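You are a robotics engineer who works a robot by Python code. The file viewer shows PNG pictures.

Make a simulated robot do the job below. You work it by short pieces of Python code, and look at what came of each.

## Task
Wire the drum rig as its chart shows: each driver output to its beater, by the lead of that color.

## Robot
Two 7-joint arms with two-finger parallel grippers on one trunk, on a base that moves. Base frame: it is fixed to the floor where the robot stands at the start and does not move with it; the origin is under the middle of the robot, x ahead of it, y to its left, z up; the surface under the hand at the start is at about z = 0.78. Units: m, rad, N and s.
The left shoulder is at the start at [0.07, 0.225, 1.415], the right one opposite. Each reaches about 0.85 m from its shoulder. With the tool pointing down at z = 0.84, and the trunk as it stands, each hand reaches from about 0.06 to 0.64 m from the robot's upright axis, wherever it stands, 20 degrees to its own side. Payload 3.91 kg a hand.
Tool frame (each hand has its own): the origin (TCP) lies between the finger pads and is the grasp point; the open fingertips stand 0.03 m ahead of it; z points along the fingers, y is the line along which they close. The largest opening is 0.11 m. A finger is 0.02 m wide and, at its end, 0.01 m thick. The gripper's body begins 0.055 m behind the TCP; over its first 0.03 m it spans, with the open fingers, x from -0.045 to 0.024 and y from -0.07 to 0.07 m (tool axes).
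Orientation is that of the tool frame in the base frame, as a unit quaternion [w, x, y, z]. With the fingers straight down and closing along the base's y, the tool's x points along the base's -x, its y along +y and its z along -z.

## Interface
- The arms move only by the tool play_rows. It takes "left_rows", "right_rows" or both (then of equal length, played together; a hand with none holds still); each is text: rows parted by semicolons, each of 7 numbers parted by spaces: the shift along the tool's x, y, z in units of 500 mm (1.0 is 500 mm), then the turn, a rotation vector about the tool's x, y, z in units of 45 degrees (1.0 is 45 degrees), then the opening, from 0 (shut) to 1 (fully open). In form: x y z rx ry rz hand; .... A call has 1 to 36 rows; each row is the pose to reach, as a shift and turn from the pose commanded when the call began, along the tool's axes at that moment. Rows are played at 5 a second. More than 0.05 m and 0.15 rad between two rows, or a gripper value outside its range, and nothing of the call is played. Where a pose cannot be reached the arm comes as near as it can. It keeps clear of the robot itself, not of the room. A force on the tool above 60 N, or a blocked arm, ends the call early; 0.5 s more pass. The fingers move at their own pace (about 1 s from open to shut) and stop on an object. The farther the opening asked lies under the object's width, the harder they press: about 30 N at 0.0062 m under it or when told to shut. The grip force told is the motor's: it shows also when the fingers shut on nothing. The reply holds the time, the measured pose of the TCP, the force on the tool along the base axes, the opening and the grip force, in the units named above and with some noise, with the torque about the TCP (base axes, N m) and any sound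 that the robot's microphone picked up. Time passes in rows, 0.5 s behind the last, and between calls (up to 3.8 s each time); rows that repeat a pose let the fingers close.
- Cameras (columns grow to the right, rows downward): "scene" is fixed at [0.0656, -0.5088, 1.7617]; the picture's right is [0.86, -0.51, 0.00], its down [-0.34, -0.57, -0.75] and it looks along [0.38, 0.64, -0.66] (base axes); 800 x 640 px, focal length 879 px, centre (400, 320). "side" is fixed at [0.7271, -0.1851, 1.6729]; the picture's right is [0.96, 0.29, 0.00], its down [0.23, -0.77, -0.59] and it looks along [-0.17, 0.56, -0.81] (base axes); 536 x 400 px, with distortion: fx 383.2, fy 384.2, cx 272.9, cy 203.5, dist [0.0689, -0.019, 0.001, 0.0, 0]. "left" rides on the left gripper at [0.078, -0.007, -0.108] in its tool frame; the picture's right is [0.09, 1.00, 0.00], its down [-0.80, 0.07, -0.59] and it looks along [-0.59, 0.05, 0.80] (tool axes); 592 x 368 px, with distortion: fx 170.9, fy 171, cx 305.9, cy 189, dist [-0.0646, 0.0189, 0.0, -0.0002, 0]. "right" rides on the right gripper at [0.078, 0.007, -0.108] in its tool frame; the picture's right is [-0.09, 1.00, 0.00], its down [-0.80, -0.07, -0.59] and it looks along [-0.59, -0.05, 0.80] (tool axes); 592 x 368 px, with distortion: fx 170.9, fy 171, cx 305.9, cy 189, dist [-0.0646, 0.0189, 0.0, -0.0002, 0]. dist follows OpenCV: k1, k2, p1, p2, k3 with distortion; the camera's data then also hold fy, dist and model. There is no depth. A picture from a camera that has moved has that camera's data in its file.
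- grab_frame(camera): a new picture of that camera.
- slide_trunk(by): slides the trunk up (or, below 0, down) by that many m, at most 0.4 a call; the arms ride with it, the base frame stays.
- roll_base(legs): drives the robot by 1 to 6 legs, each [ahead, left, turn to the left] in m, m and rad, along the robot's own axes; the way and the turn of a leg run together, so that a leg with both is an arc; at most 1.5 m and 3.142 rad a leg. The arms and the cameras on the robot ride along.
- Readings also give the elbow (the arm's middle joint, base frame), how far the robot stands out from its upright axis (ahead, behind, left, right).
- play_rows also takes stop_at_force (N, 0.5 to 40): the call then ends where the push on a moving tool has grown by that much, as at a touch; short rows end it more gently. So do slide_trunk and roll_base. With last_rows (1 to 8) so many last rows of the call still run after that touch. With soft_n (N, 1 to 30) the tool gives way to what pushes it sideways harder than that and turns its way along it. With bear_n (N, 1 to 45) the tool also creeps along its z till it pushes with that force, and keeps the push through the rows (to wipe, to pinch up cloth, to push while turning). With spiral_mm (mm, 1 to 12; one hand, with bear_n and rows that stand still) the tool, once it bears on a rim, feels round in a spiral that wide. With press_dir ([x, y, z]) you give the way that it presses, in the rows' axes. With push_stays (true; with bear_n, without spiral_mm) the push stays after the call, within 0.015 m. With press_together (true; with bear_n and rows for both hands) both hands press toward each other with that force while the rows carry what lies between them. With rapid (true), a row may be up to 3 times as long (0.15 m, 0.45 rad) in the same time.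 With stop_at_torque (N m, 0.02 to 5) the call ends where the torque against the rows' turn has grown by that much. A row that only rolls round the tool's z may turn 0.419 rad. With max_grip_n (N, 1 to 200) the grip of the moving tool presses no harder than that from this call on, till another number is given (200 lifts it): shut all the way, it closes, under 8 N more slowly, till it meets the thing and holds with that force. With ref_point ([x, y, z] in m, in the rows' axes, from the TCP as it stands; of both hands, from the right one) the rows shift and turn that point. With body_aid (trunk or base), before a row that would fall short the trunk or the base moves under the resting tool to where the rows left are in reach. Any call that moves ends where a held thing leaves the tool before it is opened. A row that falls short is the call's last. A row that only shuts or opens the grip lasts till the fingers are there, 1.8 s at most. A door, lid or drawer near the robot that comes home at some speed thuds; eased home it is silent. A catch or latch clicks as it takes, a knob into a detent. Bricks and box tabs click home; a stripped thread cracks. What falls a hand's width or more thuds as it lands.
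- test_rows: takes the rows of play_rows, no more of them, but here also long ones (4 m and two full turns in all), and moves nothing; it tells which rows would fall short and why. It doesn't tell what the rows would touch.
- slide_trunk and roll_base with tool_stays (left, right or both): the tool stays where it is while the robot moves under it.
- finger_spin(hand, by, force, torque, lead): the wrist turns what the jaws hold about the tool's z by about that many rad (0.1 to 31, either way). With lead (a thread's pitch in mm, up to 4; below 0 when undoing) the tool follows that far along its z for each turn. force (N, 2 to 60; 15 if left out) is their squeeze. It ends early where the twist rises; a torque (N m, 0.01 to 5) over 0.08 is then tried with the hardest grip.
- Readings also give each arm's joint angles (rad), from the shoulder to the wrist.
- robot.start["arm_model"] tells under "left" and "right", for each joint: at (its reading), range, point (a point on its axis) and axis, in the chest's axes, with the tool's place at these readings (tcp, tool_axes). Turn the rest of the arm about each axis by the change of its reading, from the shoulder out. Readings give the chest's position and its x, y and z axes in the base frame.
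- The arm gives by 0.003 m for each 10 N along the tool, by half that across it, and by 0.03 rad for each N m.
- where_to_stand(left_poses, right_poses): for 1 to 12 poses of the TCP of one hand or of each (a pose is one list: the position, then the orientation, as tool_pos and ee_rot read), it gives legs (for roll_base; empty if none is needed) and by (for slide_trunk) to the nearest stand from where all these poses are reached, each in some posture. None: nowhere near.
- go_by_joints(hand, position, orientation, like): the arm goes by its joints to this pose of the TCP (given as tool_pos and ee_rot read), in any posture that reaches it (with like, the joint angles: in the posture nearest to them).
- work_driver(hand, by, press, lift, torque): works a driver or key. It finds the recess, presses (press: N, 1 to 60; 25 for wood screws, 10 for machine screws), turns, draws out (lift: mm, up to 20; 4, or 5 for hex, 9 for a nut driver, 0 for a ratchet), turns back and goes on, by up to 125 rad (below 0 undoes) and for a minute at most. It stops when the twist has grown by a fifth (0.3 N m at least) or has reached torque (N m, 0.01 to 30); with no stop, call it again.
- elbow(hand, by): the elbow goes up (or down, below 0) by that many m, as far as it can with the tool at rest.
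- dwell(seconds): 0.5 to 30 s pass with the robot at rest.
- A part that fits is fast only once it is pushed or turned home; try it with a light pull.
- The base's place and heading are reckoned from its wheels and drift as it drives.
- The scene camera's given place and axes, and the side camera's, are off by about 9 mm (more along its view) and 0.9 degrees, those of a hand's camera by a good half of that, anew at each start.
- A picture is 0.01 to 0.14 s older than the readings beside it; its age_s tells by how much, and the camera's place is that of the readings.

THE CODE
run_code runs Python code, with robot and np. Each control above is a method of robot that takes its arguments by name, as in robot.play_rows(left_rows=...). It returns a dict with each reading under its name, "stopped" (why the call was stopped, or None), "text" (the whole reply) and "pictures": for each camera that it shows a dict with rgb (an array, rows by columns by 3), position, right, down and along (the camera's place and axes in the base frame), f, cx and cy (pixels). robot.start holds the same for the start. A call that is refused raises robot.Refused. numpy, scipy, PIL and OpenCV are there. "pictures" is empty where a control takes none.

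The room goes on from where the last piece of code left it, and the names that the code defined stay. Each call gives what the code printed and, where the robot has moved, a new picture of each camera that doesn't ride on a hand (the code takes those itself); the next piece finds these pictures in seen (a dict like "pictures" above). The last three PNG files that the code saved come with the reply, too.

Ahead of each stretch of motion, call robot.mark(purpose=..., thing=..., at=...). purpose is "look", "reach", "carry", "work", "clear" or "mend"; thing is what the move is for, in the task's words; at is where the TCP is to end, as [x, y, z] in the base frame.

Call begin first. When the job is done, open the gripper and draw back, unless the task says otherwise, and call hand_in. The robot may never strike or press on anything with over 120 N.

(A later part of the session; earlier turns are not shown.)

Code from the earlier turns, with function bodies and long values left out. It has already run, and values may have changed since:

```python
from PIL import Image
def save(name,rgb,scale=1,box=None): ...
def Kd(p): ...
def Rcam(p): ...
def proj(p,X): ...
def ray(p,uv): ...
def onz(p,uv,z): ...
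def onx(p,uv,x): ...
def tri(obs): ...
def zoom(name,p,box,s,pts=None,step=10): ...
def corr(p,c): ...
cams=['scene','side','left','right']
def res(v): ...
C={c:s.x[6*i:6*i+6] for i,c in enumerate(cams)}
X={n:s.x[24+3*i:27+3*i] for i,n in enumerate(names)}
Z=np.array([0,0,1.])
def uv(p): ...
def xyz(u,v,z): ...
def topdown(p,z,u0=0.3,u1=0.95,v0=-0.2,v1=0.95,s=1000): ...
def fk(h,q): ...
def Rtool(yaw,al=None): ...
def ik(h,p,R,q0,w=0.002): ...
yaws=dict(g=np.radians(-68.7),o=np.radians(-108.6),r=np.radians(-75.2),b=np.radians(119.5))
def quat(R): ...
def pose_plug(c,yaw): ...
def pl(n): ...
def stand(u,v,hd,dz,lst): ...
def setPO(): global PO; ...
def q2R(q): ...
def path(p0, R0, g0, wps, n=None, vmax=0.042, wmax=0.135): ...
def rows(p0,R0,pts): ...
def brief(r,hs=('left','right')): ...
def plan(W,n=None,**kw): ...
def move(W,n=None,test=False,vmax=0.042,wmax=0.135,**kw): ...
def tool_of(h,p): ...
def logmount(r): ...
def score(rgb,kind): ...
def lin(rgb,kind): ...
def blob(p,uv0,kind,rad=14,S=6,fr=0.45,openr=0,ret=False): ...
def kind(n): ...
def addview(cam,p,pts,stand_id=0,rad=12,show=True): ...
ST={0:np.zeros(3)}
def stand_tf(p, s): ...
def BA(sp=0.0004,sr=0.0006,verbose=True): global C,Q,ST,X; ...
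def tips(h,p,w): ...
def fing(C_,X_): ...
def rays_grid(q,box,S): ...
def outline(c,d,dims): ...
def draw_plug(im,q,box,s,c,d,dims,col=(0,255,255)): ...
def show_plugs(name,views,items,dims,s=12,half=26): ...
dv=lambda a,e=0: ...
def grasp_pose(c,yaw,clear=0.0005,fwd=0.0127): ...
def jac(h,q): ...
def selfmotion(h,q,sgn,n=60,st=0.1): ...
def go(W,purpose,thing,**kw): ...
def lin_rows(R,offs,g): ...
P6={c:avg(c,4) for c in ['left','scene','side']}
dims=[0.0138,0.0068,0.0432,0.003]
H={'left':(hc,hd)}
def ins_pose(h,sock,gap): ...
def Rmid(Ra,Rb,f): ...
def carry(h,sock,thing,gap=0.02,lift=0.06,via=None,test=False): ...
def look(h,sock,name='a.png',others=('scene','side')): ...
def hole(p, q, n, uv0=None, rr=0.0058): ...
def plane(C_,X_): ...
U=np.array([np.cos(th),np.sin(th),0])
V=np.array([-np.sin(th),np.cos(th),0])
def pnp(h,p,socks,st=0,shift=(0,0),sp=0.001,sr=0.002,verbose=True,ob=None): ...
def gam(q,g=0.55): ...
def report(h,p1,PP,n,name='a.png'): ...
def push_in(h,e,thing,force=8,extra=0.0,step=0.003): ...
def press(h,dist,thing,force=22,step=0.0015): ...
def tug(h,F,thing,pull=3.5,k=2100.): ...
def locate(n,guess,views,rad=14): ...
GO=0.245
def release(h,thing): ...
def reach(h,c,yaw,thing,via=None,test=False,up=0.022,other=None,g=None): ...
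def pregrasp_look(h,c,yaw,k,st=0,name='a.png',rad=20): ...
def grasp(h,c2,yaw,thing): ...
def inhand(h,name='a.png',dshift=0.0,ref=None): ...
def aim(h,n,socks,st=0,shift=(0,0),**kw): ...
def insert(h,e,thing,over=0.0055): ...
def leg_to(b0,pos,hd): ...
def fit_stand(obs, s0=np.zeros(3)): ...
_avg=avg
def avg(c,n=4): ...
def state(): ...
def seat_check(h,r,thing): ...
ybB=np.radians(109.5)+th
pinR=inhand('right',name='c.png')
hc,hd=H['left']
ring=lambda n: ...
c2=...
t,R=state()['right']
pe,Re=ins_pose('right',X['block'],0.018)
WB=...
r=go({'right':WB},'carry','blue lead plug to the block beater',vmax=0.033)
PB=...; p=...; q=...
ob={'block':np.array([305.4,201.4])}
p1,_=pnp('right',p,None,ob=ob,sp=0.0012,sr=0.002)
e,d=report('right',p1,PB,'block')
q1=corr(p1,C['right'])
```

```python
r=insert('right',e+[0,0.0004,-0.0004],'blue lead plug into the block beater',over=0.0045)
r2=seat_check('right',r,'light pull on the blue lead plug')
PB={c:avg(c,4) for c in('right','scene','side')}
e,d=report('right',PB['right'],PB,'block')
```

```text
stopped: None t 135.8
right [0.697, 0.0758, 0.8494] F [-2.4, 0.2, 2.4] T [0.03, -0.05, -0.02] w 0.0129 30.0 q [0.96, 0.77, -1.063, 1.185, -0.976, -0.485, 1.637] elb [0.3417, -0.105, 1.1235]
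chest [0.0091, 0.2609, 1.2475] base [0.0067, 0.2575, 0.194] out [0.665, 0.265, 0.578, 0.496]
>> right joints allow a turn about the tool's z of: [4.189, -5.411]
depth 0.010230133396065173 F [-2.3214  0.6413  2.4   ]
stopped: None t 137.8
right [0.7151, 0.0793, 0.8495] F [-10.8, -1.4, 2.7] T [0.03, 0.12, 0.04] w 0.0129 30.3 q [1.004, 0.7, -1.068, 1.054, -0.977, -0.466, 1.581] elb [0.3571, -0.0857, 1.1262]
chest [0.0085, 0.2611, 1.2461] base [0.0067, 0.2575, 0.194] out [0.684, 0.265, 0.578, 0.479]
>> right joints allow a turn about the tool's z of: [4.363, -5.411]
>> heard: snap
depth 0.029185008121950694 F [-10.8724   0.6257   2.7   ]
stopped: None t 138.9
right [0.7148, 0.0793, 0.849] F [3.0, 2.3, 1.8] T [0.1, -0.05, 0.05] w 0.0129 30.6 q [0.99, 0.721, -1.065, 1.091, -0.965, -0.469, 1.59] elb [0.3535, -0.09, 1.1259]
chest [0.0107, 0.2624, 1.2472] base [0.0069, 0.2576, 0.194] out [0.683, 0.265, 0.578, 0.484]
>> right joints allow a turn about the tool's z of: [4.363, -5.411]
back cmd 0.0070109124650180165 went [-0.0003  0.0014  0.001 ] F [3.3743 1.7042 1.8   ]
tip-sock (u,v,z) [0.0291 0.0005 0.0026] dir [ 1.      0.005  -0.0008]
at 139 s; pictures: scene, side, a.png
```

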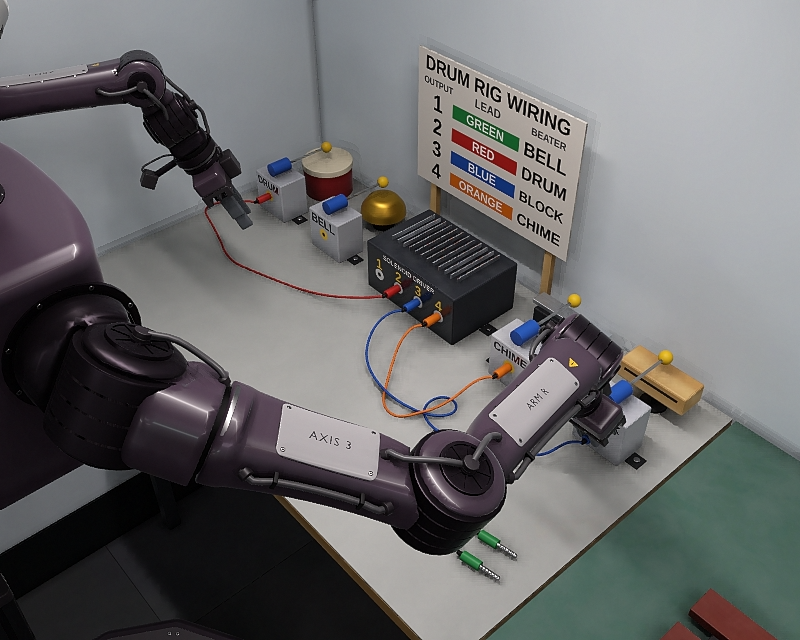

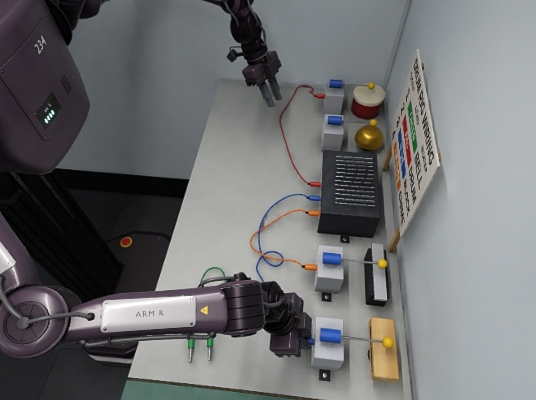

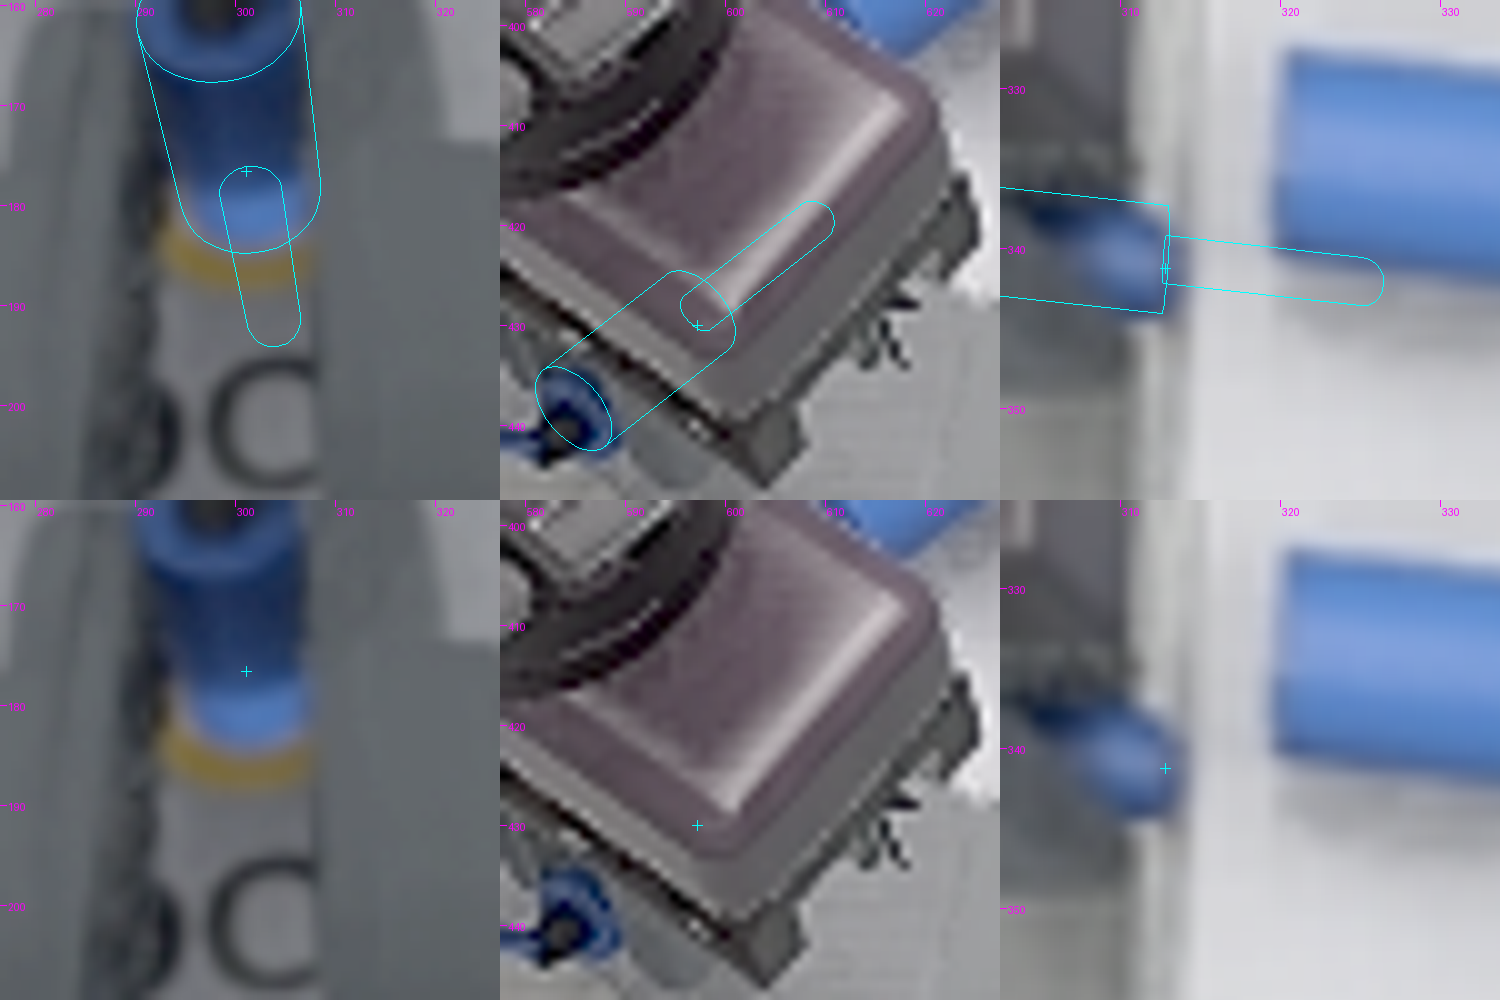

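```python
release('right','blue lead plug in the block beater')
stand(0.055,0.13,0,-0.17,{'left':['gB','bell','o1']})
vA=0.13; dvA=0.25-vA
pg,Rg=grasp_pose(X['gB'],yaws['g']); pw=pg+0.085*Z-0.015*dv(yaws['g'])
tL,RL=state()['left']; tR,RR=state()['right']
WL=[(xyz(0.52,0.35,0.94),Rmid(RL,Rg,0.6),GO),(pw+dvA*V,Rg,GO)]
WR=[(tR+0.035*Z-0.014*U,RR,GO),(xyz(0.60,-0.12,0.95),RR,GO),(xyz(0.50,-0.17,1.0),RR,GO)]
move({'left':WL,'right':WR},test=True)
```

```text
stopped: None t 140.4
right [0.7135, 0.08, 0.8481] F [-0.1, 0.3, 0.4] T [0.03, -0.02, 0.0] w 0.0268 0.1 q [0.988, 0.721, -1.065, 1.091, -0.965, -0.471, 1.59] elb [0.3535, -0.09, 1.1259]
chest [0.0092, 0.2608, 1.2469] base [0.0067, 0.2575, 0.194] out [0.683, 0.265, 0.578, 0.485]
>> right joints allow a turn about the tool's z of: [4.363, -5.411]
left gB 0.000 [ 0.3  -0.35 -0.48  1.19 -0.6  -1.28 -0.24] [0.22 0.24 0.98]
left bell 0.000 [ 0.97  0.78 -0.89  0.79 -0.97 -0.33  1.22] [0.31 0.55 1.13]
left o1 0.000 [ 0.9   0.65 -0.89  1.1  -1.   -0.6   1.53] [0.32 0.52 1.1 ]
15 every row is in reach
at 140 s; pictures: scene, side
```

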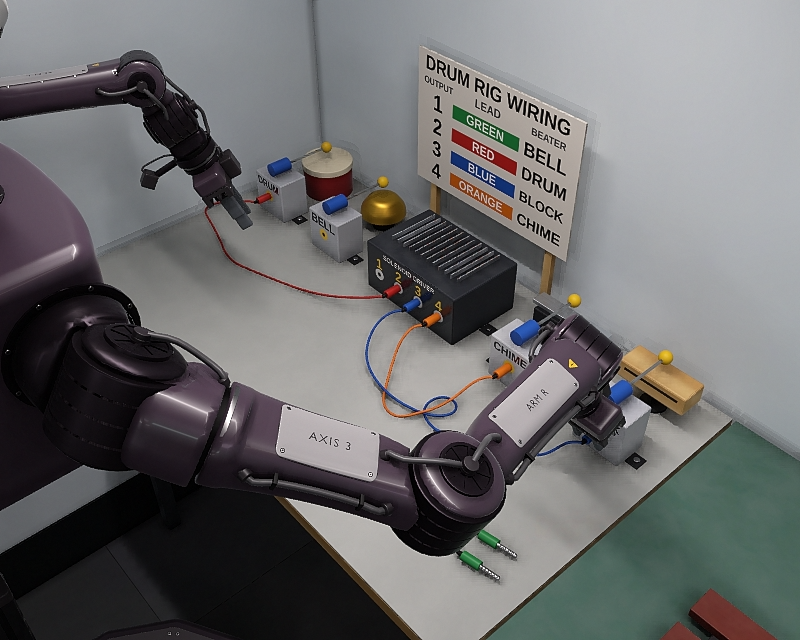

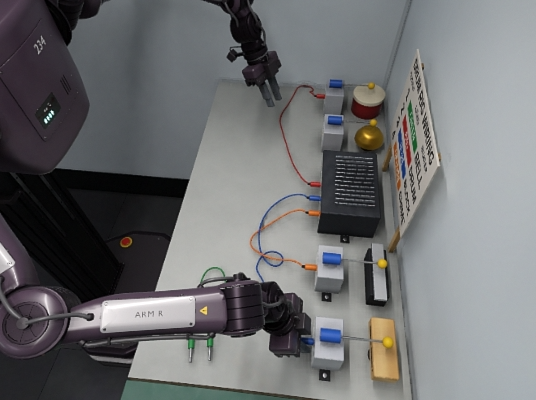

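```python
move({'left':WL+[(pg+dvA*V-0.004*Z,Rg,GO)],'right':WR},test=True)
a,N=plan({'left':WL,'right':WR},n=19)
robot.mark(purpose='reach',thing='green lead plug',at=pw.tolist())
r=robot.play_rows(**a); brief(r)
if r['stopped'] is None and 'out of reach' not in r['text']:
    b0=np.array(r['robot x, y, heading']); leg=leg_to(b0,np.r_[b0[:2],0]-dvA*V,b0[2]); print(leg)
    r=robot.roll_base(legs=[leg]); brief(r)
    PC={c:_avg(c,4) for c in cams}
    for nm,h in(('a.png','left'),('b.png','right')):
        q=corr(stand_tf(PC[h],ST[1]),C[h]); zoom(nm,q,(0,0,592,240),2,proj(q,[X[n] for n in X if (X[n]-q['position'])@q['along']>0.05]),20)
```

```text
18 every row is in reach
stopped: None t 145.3
left [0.4819, 0.1737, 0.8964] F [0.6, -0.9, 0.2] T [0.01, -0.05, 0.0] w 0.0272 0.1 q [1.138, 0.019, -1.382, 1.318, -1.161, -0.374, 1.262] elb [0.3024, 0.5359, 1.1236]
right [0.5225, -0.0698, 1.0003] F [-0.3, 0.8, -0.4] T [0.02, -0.01, 0.02] w 0.0268 0.0 q [0.826, 1.679, -0.887, 2.068, -1.082, -0.134, 1.965] elb [0.1708, -0.244, 1.267]
chest [0.0099, 0.2572, 1.247] base [0.0067, 0.2575, 0.194] out [0.516, 0.265, 0.28, 0.594]
>> left joints allow a turn about the tool's z of: [4.887, -2.094]
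>> right joints allow a turn about the tool's z of: [1.047, -4.887]
[-0.0009118515309797431, -0.11999653547826059, 0.0]
stopped: None t 147.3
left [0.5053, 0.055, 0.8959] F [-0.3, -0.2, 0.5] T [-0.01, 0.03, 0.0] w 0.0272 0.1 q [1.138, 0.019, -1.382, 1.319, -1.161, -0.374, 1.262] elb [0.3236, 0.4147, 1.1238]
right [0.5452, -0.1871, 1.0006] F [-1.4, 0.0, 0.8] T [0.02, -0.01, 0.0] w 0.0268 0.1 q [0.826, 1.679, -0.887, 2.07, -1.082, -0.136, 1.967] elb [0.1905, -0.3613, 1.2681]
chest [0.0334, 0.1378, 1.2465] base [0.0288, 0.1373, 0.196] out [0.516, 0.265, 0.279, 0.594]
at 147 s; pictures: scene, side, a.png, b.png
```

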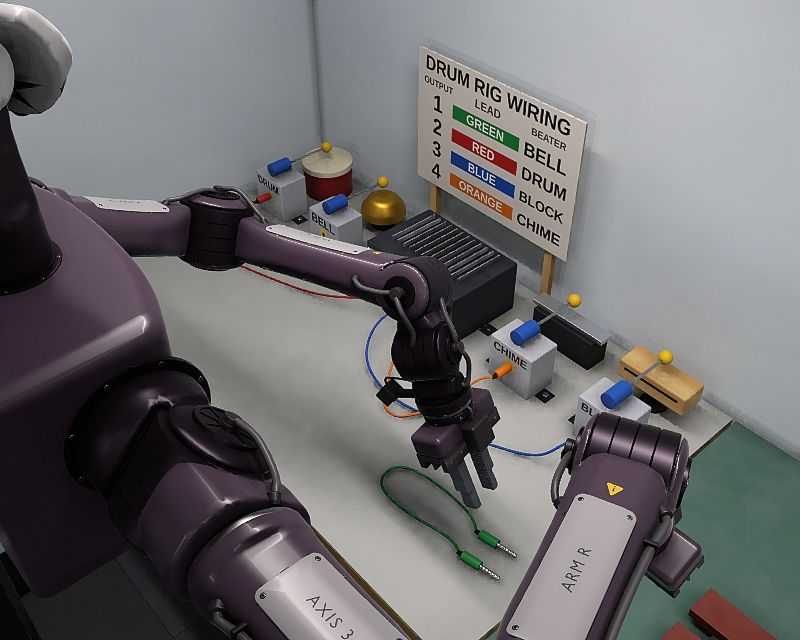

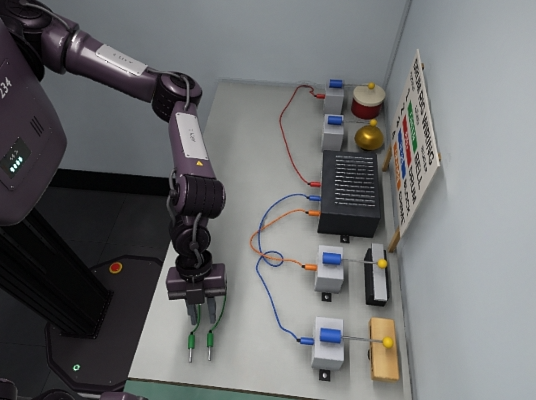

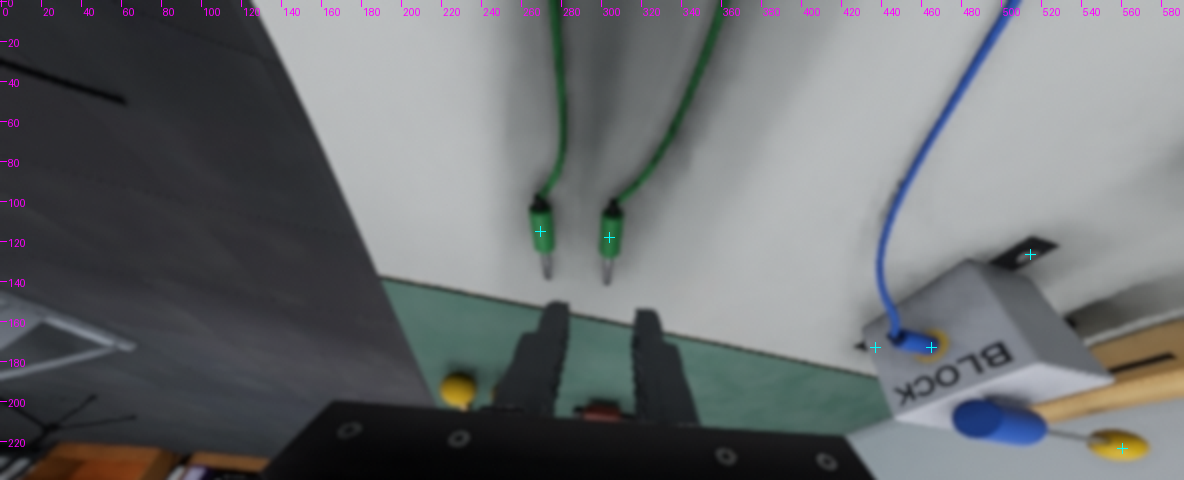

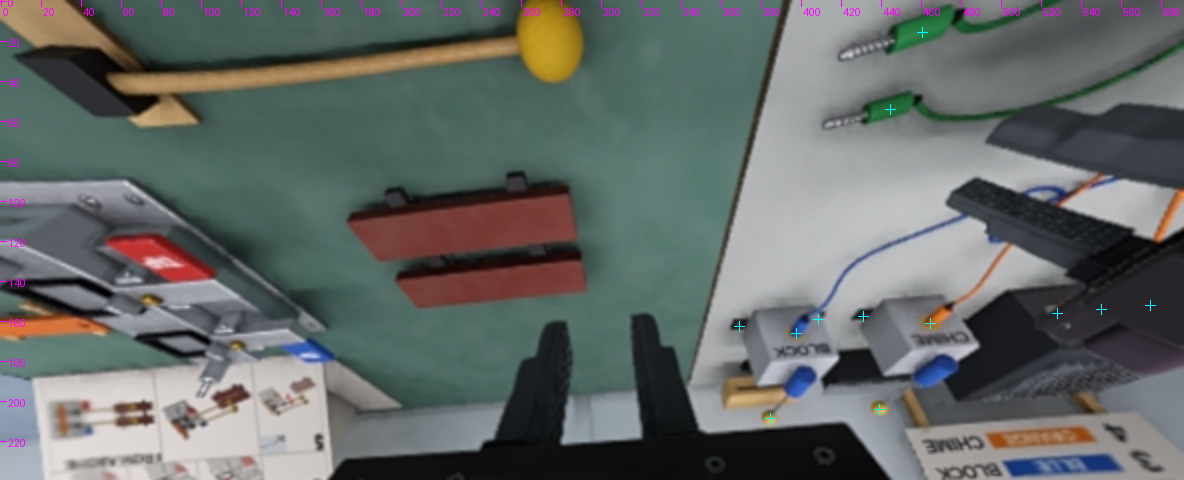

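```python
obL={'gA':blob(PC['left'],(270,114),'g',18,openr=1.5),'gB':blob(PC['left'],(304,117),'g',18,openr=1.5),'bblock':blob(PC['left'],(558,222),'y',24)}
obR={'gA':blob(PC['right'],(460,15),'g',26,openr=2),'gB':blob(PC['right'],(444,52),'g',22,openr=2),'bblock':blob(PC['right'],(383.5,207.5),'y',8,fr=0.6),'bchime':blob(PC['right'],(439,203),'y',8)}
obR.pop('bblock')
ST[2]=fit_stand([('left',PC['left'],obL),('right',PC['right'],obR)],ST[1]); CUR=2
pg,Rg=grasp_pose(X['gB'],yaws['g'])
r=go({'left':[(pg+0.045*Z-0.005*dv(yaws['g']),Rg,GO),(pg+0.022*Z,Rg,GO)]},'reach','green lead plug',vmax=0.03)
if r:
    PP,q,c2=pregrasp_look('left',X['gB'],yaws['g'],'g')
    show_plugs('a.png',[q,corr(PP['scene'],C['scene'])],[(c2*[1,1,0]+0.7873*Z-0.0008*dv(yaws['g']),dv(yaws['g']))],dims,s=8,half=40)
    topdown(corr(PC['side'],C['side']),0.785,0.34,0.8,-0.18,0.9,1100).save('b.png')
```

```text
stand [-0.0004 -0.0051 -0.0031] res [-0.6 -0.2 -0.   0.2 -0.   0.1 -0.1 -0.2  0.1 -0.6  0.3 -0.2 -0.1  0.4  0.3  0.2  0.  -0.2 -0.2 -0.1  0.1  0.2  0.4  0.5 -0.  -0.3 -0.2]
stopped: None t 148.6
left [0.512, 0.0412, 0.8357] F [-1.3, 0.3, -1.2] T [0.02, -0.02, -0.02] w 0.0272 0.0 q [1.066, -0.047, -1.457, 1.143, -1.012, -0.363, 1.122] elb [0.3196, 0.3905, 1.1053]
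chest [0.0335, 0.1379, 1.2465] base [0.0288, 0.1373, 0.196] out [0.519, 0.265, 0.279, 0.594]
>> left joints allow a turn about the tool's z of: [3.84, -2.443]
plug seen [0.5175 0.0248 0.789 ] shift [ 0.0013 -0.0017  0.    ] px [0.5281 1.5695]
at 149 s; pictures: scene, side, a.png, b.png
```

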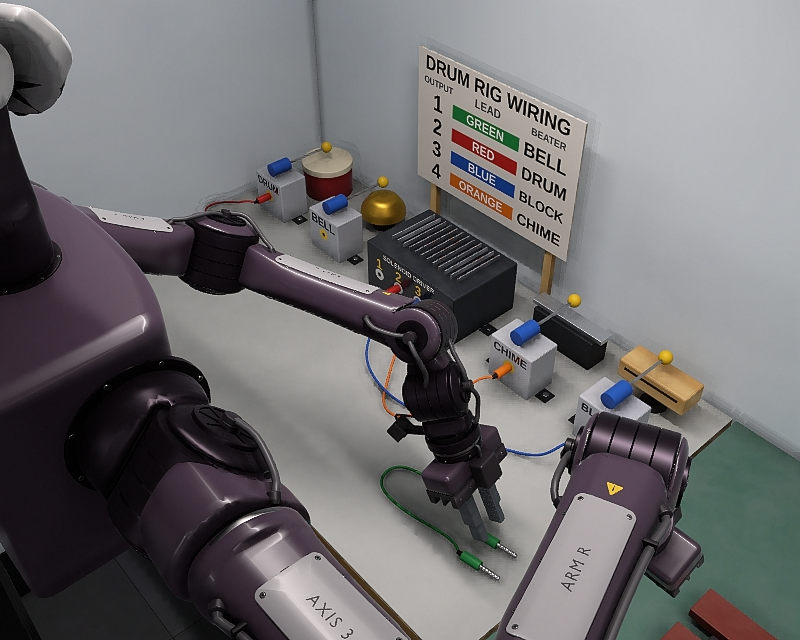

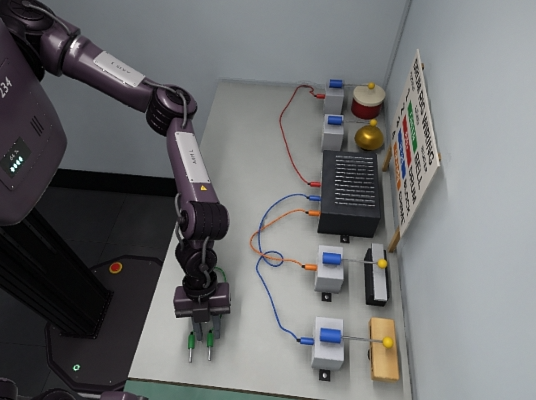

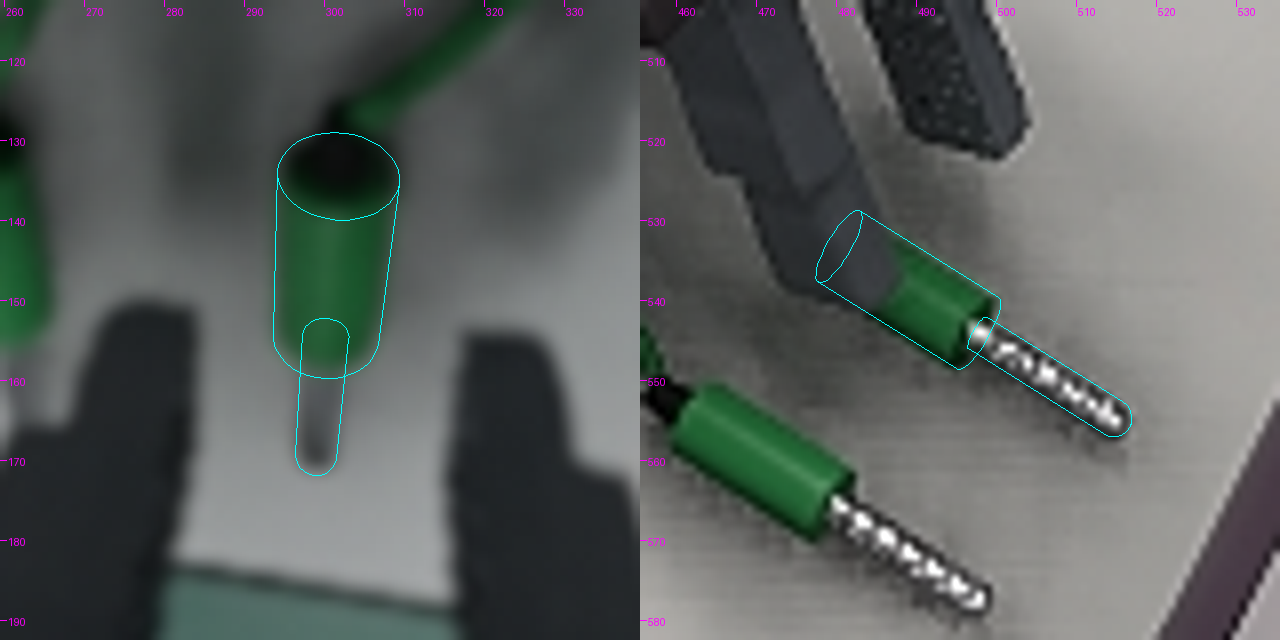

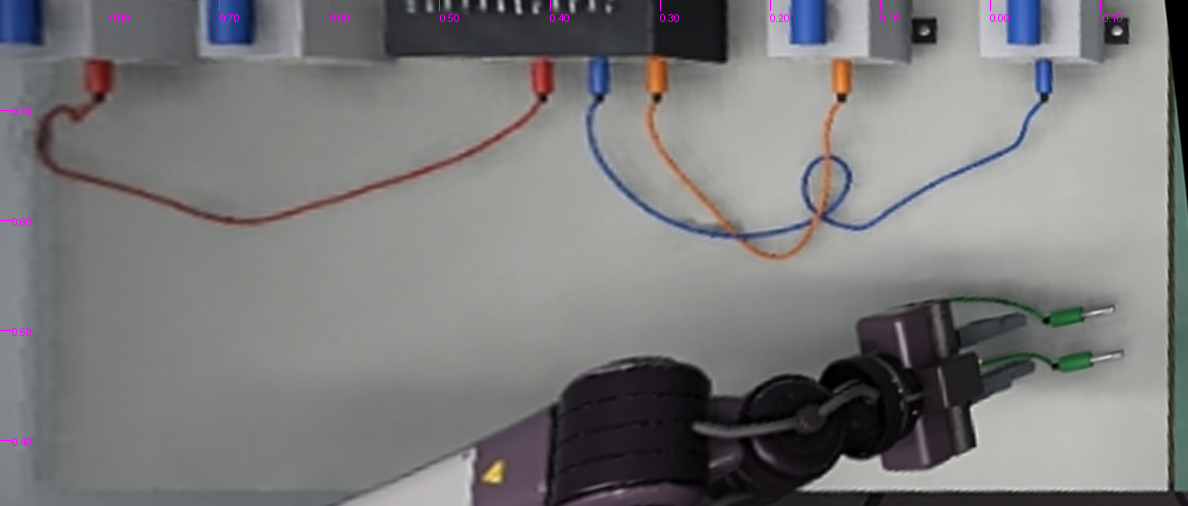

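```python
yg=yaws['g']
r=grasp('left',c2-0.0006*dv(yg),yg,'green lead plug')
pin=inhand('left',name='c.png',ref=P6['left'])
t,R=state()['left']; pe,Re=ins_pose('left',X['bell'],0.018)
WG=[(t+0.035*Z,R,0),(xyz(0.475,0.2,0.865),Rmid(R,Re,0.35),0),(xyz(0.485,0.47,0.868),Rmid(R,Re,0.75),0),(xyz(0.61,0.58,0.864),Re,0),(pe,Re,0)]
move({'left':WG},test=True,vmax=0.032)
```

```text
stopped: None t 149.5
left [0.5105, 0.0421, 0.818] F [0.1, 0.1, 0.4] T [-0.01, 0.03, 0.02] w 0.0272 0.0 q [1.04, -0.051, -1.482, 1.117, -0.965, -0.358, 1.079] elb [0.3143, 0.3877, 1.096]
chest [0.0334, 0.138, 1.2465] base [0.0288, 0.1373, 0.196] out [0.516, 0.265, 0.28, 0.594]
>> left joints allow a turn about the tool's z of: [3.665, -2.443]
stopped: stopped in row 7 (left hand): the force on the tool changed by as much as was asked; the commanded pose now lies on the row's line, as far along as the tool got t 151.4
left [0.5128, 0.0408, 0.8111] F [-1.0, 0.2, 0.5] T [-0.02, -0.01, -0.04] w 0.0272 0.1 q [1.033, -0.063, -1.487, 1.086, -0.949, -0.351, 1.059] elb [0.3125, 0.3877, 1.0951]
chest [0.0333, 0.138, 1.2465] base [0.0288, 0.1373, 0.196] out [0.517, 0.265, 0.28, 0.594]
>> left joints allow a turn about the tool's z of: [3.491, -2.443]
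>> stopped in row 7 (left hand): the force on the tool changed by as much as was asked; the commanded pose now lies on the row's line, as far along as the tool got
at touch [-0.0001 -0.0022 -0.0011]
stopped: None t 152.6
left [0.5123, 0.0411, 0.8111] F [0.3, 0.1, 0.5] T [-0.02, 0.01, -0.06] w 0.0125 29.7 q [1.033, -0.061, -1.487, 1.087, -0.951, -0.351, 1.061] elb [0.3125, 0.3877, 1.0951]
chest [0.0334, 0.1379, 1.2465] base [0.0288, 0.1373, 0.196] out [0.517, 0.265, 0.28, 0.594]
>> left joints allow a turn about the tool's z of: [3.491, -2.443]
27 every row is in reach
at 153 s; pictures: scene, side, c.png
```

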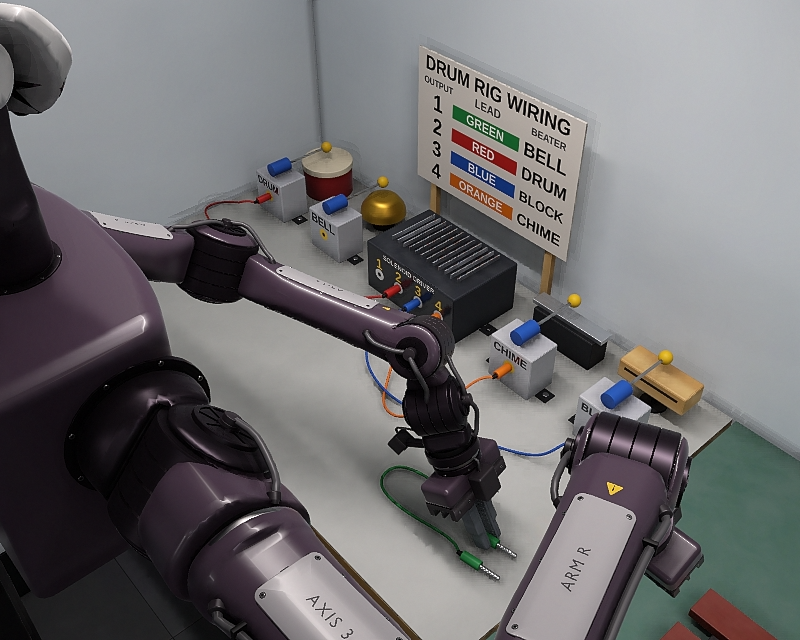

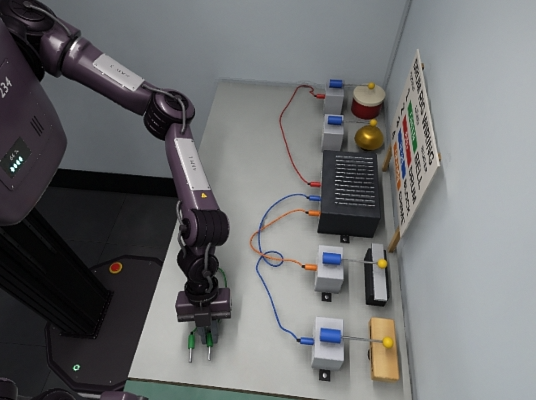

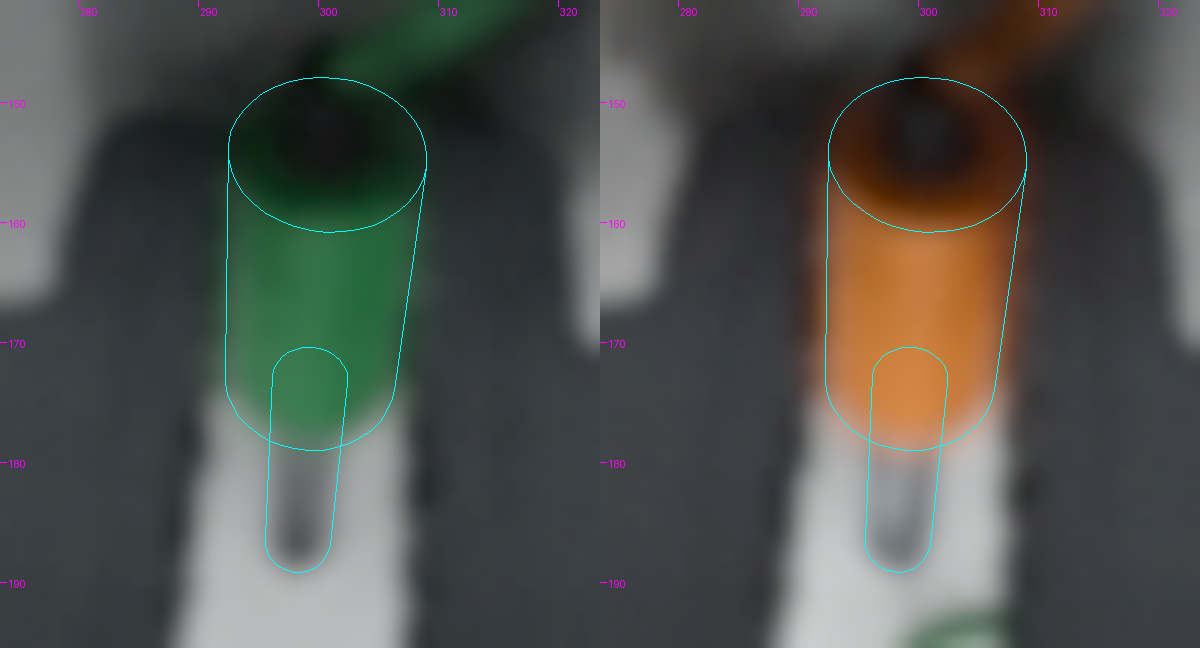

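```python
a,N=plan({'left':WG+[(pe+0.056*U,Re,0)]},vmax=0.034); tt=robot.test_rows(**a)['text']; print(N,tt)
if 'every row' in tt:
    r=go({'left':WG},'carry','green lead plug to the bell beater',vmax=0.032)
    if r: e,PB,ob=aim('left','bell',['o1','bell'],sp=0.0015,sr=0.003)
```

```text
27 every row is in reach
stopped: None t 158.5
left [0.5455, 0.706, 0.8471] F [-0.8, -0.4, -0.9] T [0.0, 0.01, 0.02] w 0.0124 30.0 q [0.97, 0.995, -1.145, 1.087, -0.888, -0.201, 1.461] elb [0.1554, 0.6383, 1.1535]
chest [0.0318, 0.1414, 1.2478] base [0.0288, 0.1373, 0.196] out [0.638, 0.265, 0.538, 0.591]
>> left joints allow a turn about the tool's z of: [5.061, -6.109]
pnp [-0.0008  0.0015 -0.0002  0.0007  0.001   0.0015] {'o1': [0.02, 0.0], 'bell': [-0.01, 0.01]}
tip-sock (u,v,z) [-0.0186  0.003  -0.0024] dir [ 1.     -0.0043  0.0013]
at 159 s; pictures: scene, side, a.png, b.png
```

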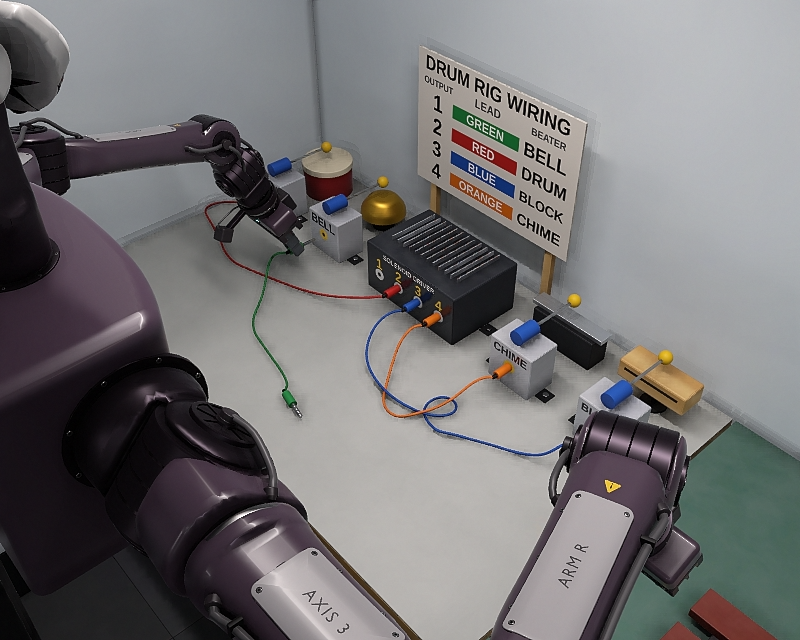

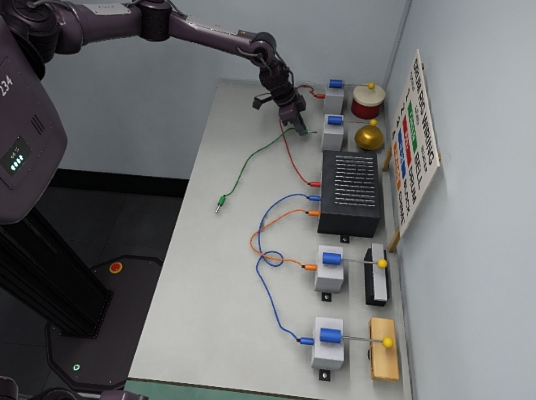

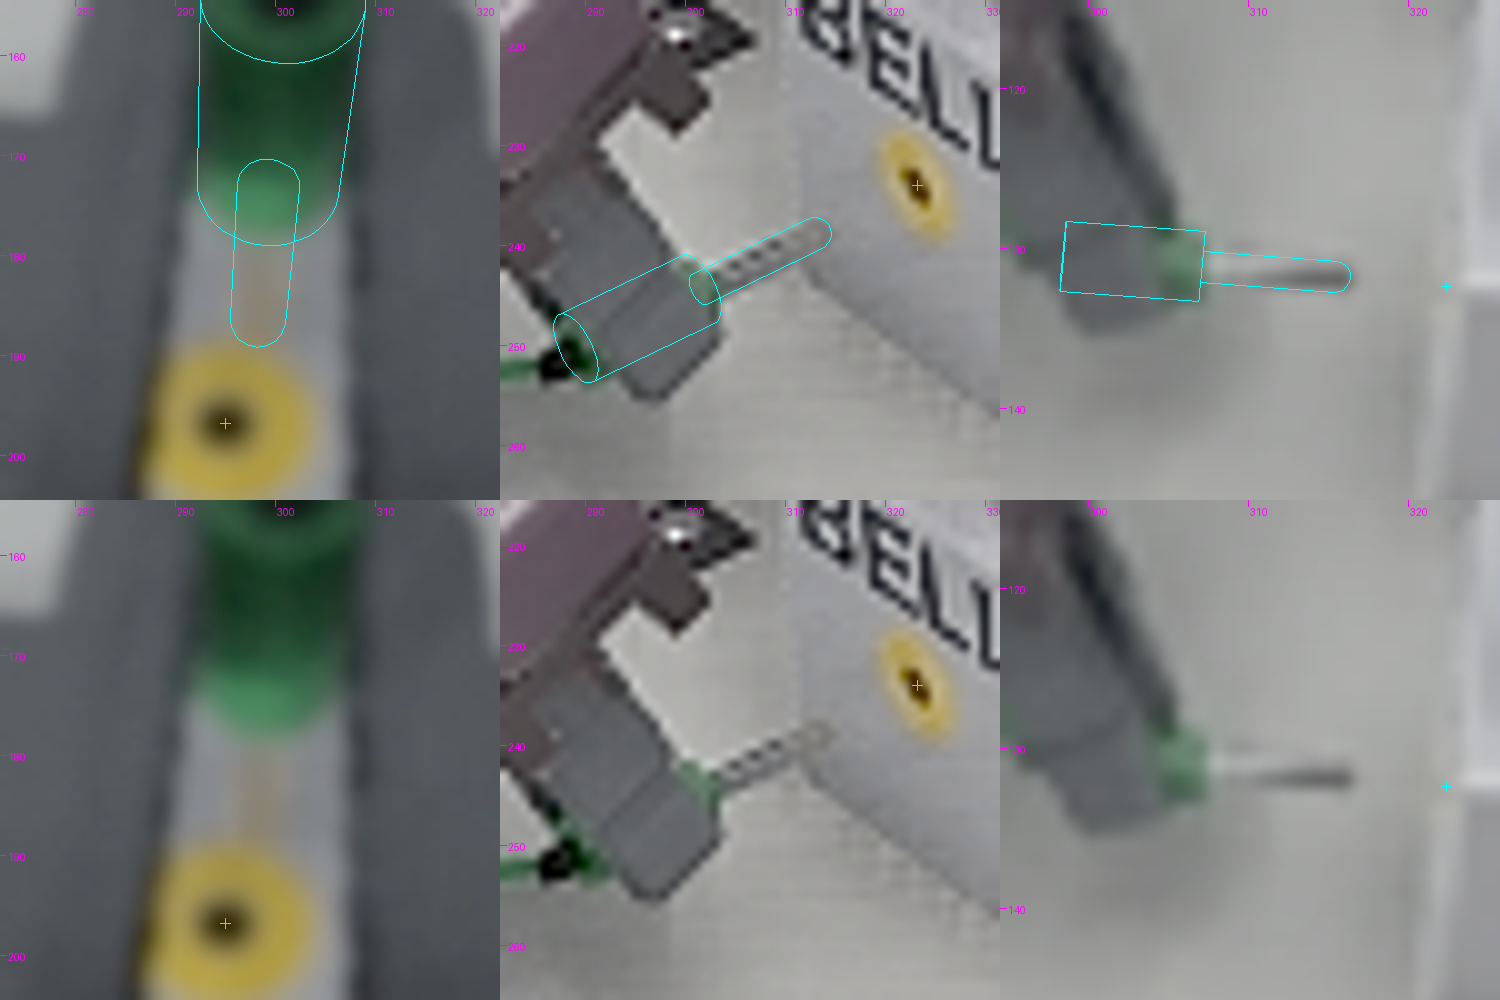

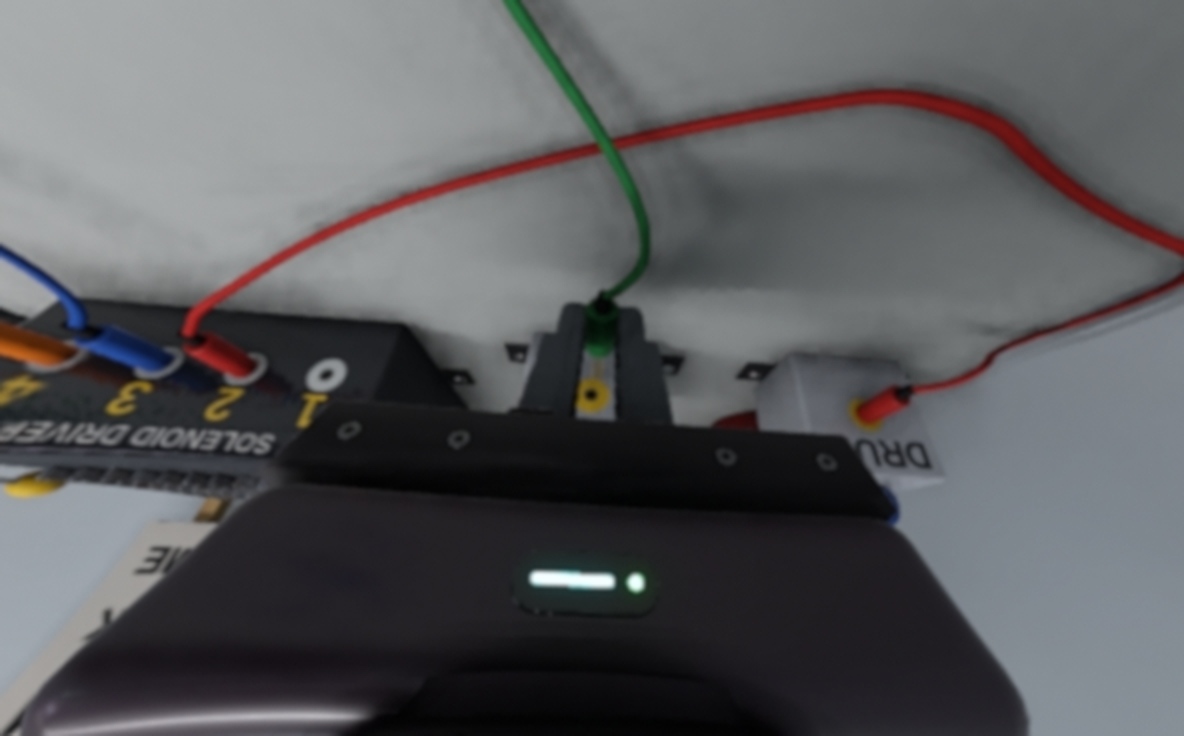

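```python
r=insert('left',e+[0,0,-0.0003],'green lead plug into the bell beater',over=0.0052)
r2=seat_check('left',r,'light pull on the green lead plug')
e,PB,ob=aim('left','bell',['o1'])
qs=[corr(PB[c],C[c]) for c in('scene','side')]
im=np.hstack([np.array(topdown(q,0.788,0.42,0.62,0.2,0.44,2500)) for q in qs]); Image.fromarray(im).save('c.png')
```

```text
stopped: None t 160.7
left [0.5766, 0.7079, 0.8504] F [-2.8, -1.2, -0.9] T [-0.02, 0.09, -0.01] w 0.0124 30.3 q [1.051, 0.869, -1.155, 0.892, -0.922, -0.195, 1.396] elb [0.1904, 0.6215, 1.1521]
chest [0.0318, 0.1414, 1.2478] base [0.0288, 0.1373, 0.196] out [0.67, 0.265, 0.519, 0.591]
>> left joints allow a turn about the tool's z of: [5.061, -5.934]
depth 0.014248268241387658 F [-2.9739 -0.6603 -0.9   ]
stopped: None t 163.0
left [0.5929, 0.7113, 0.8489] F [-15.7, -5.9, 2.2] T [-0.08, 0.19, -0.07] w 0.0124 29.7 q [1.108, 0.768, -1.173, 0.712, -0.935, -0.168, 1.326] elb [0.2233, 0.6045, 1.1547]
chest [0.029, 0.1388, 1.2476] base [0.0287, 0.1373, 0.196] out [0.686, 0.265, 0.518, 0.592]
>> left joints allow a turn about the tool's z of: [5.061, -5.934]
>> heard: snap
depth 0.030898315454092922 F [-16.5214  -2.8882   2.2   ]
stopped: None t 164.1
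left [0.5926, 0.711, 0.8484] F [3.0, -0.5, -2.7] T [0.01, 0.08, -0.01] w 0.0124 29.5 q [1.084, 0.81, -1.159, 0.789, -0.922, -0.185, 1.354] elb [0.2076, 0.6159, 1.1505]
chest [0.0334, 0.1408, 1.2484] base [0.029, 0.1374, 0.195] out [0.685, 0.265, 0.519, 0.591]
>> left joints allow a turn about the tool's z of: [5.061, -5.934]
back cmd 0.009766559397653907 went [-0.0019 -0.0006 -0.0001] F [ 2.8554 -1.0473 -2.7   ]
pnp [-0.0005  0.0015 -0.0002  0.0012  0.0006  0.0015] {'o1': [0.02, 0.01]}
tip-sock (u,v,z) [0.0286 0.0005 0.0011] dir [1.     0.0049 0.0008]
at 164 s; pictures: scene, side, a.png, b.png, c.png
```

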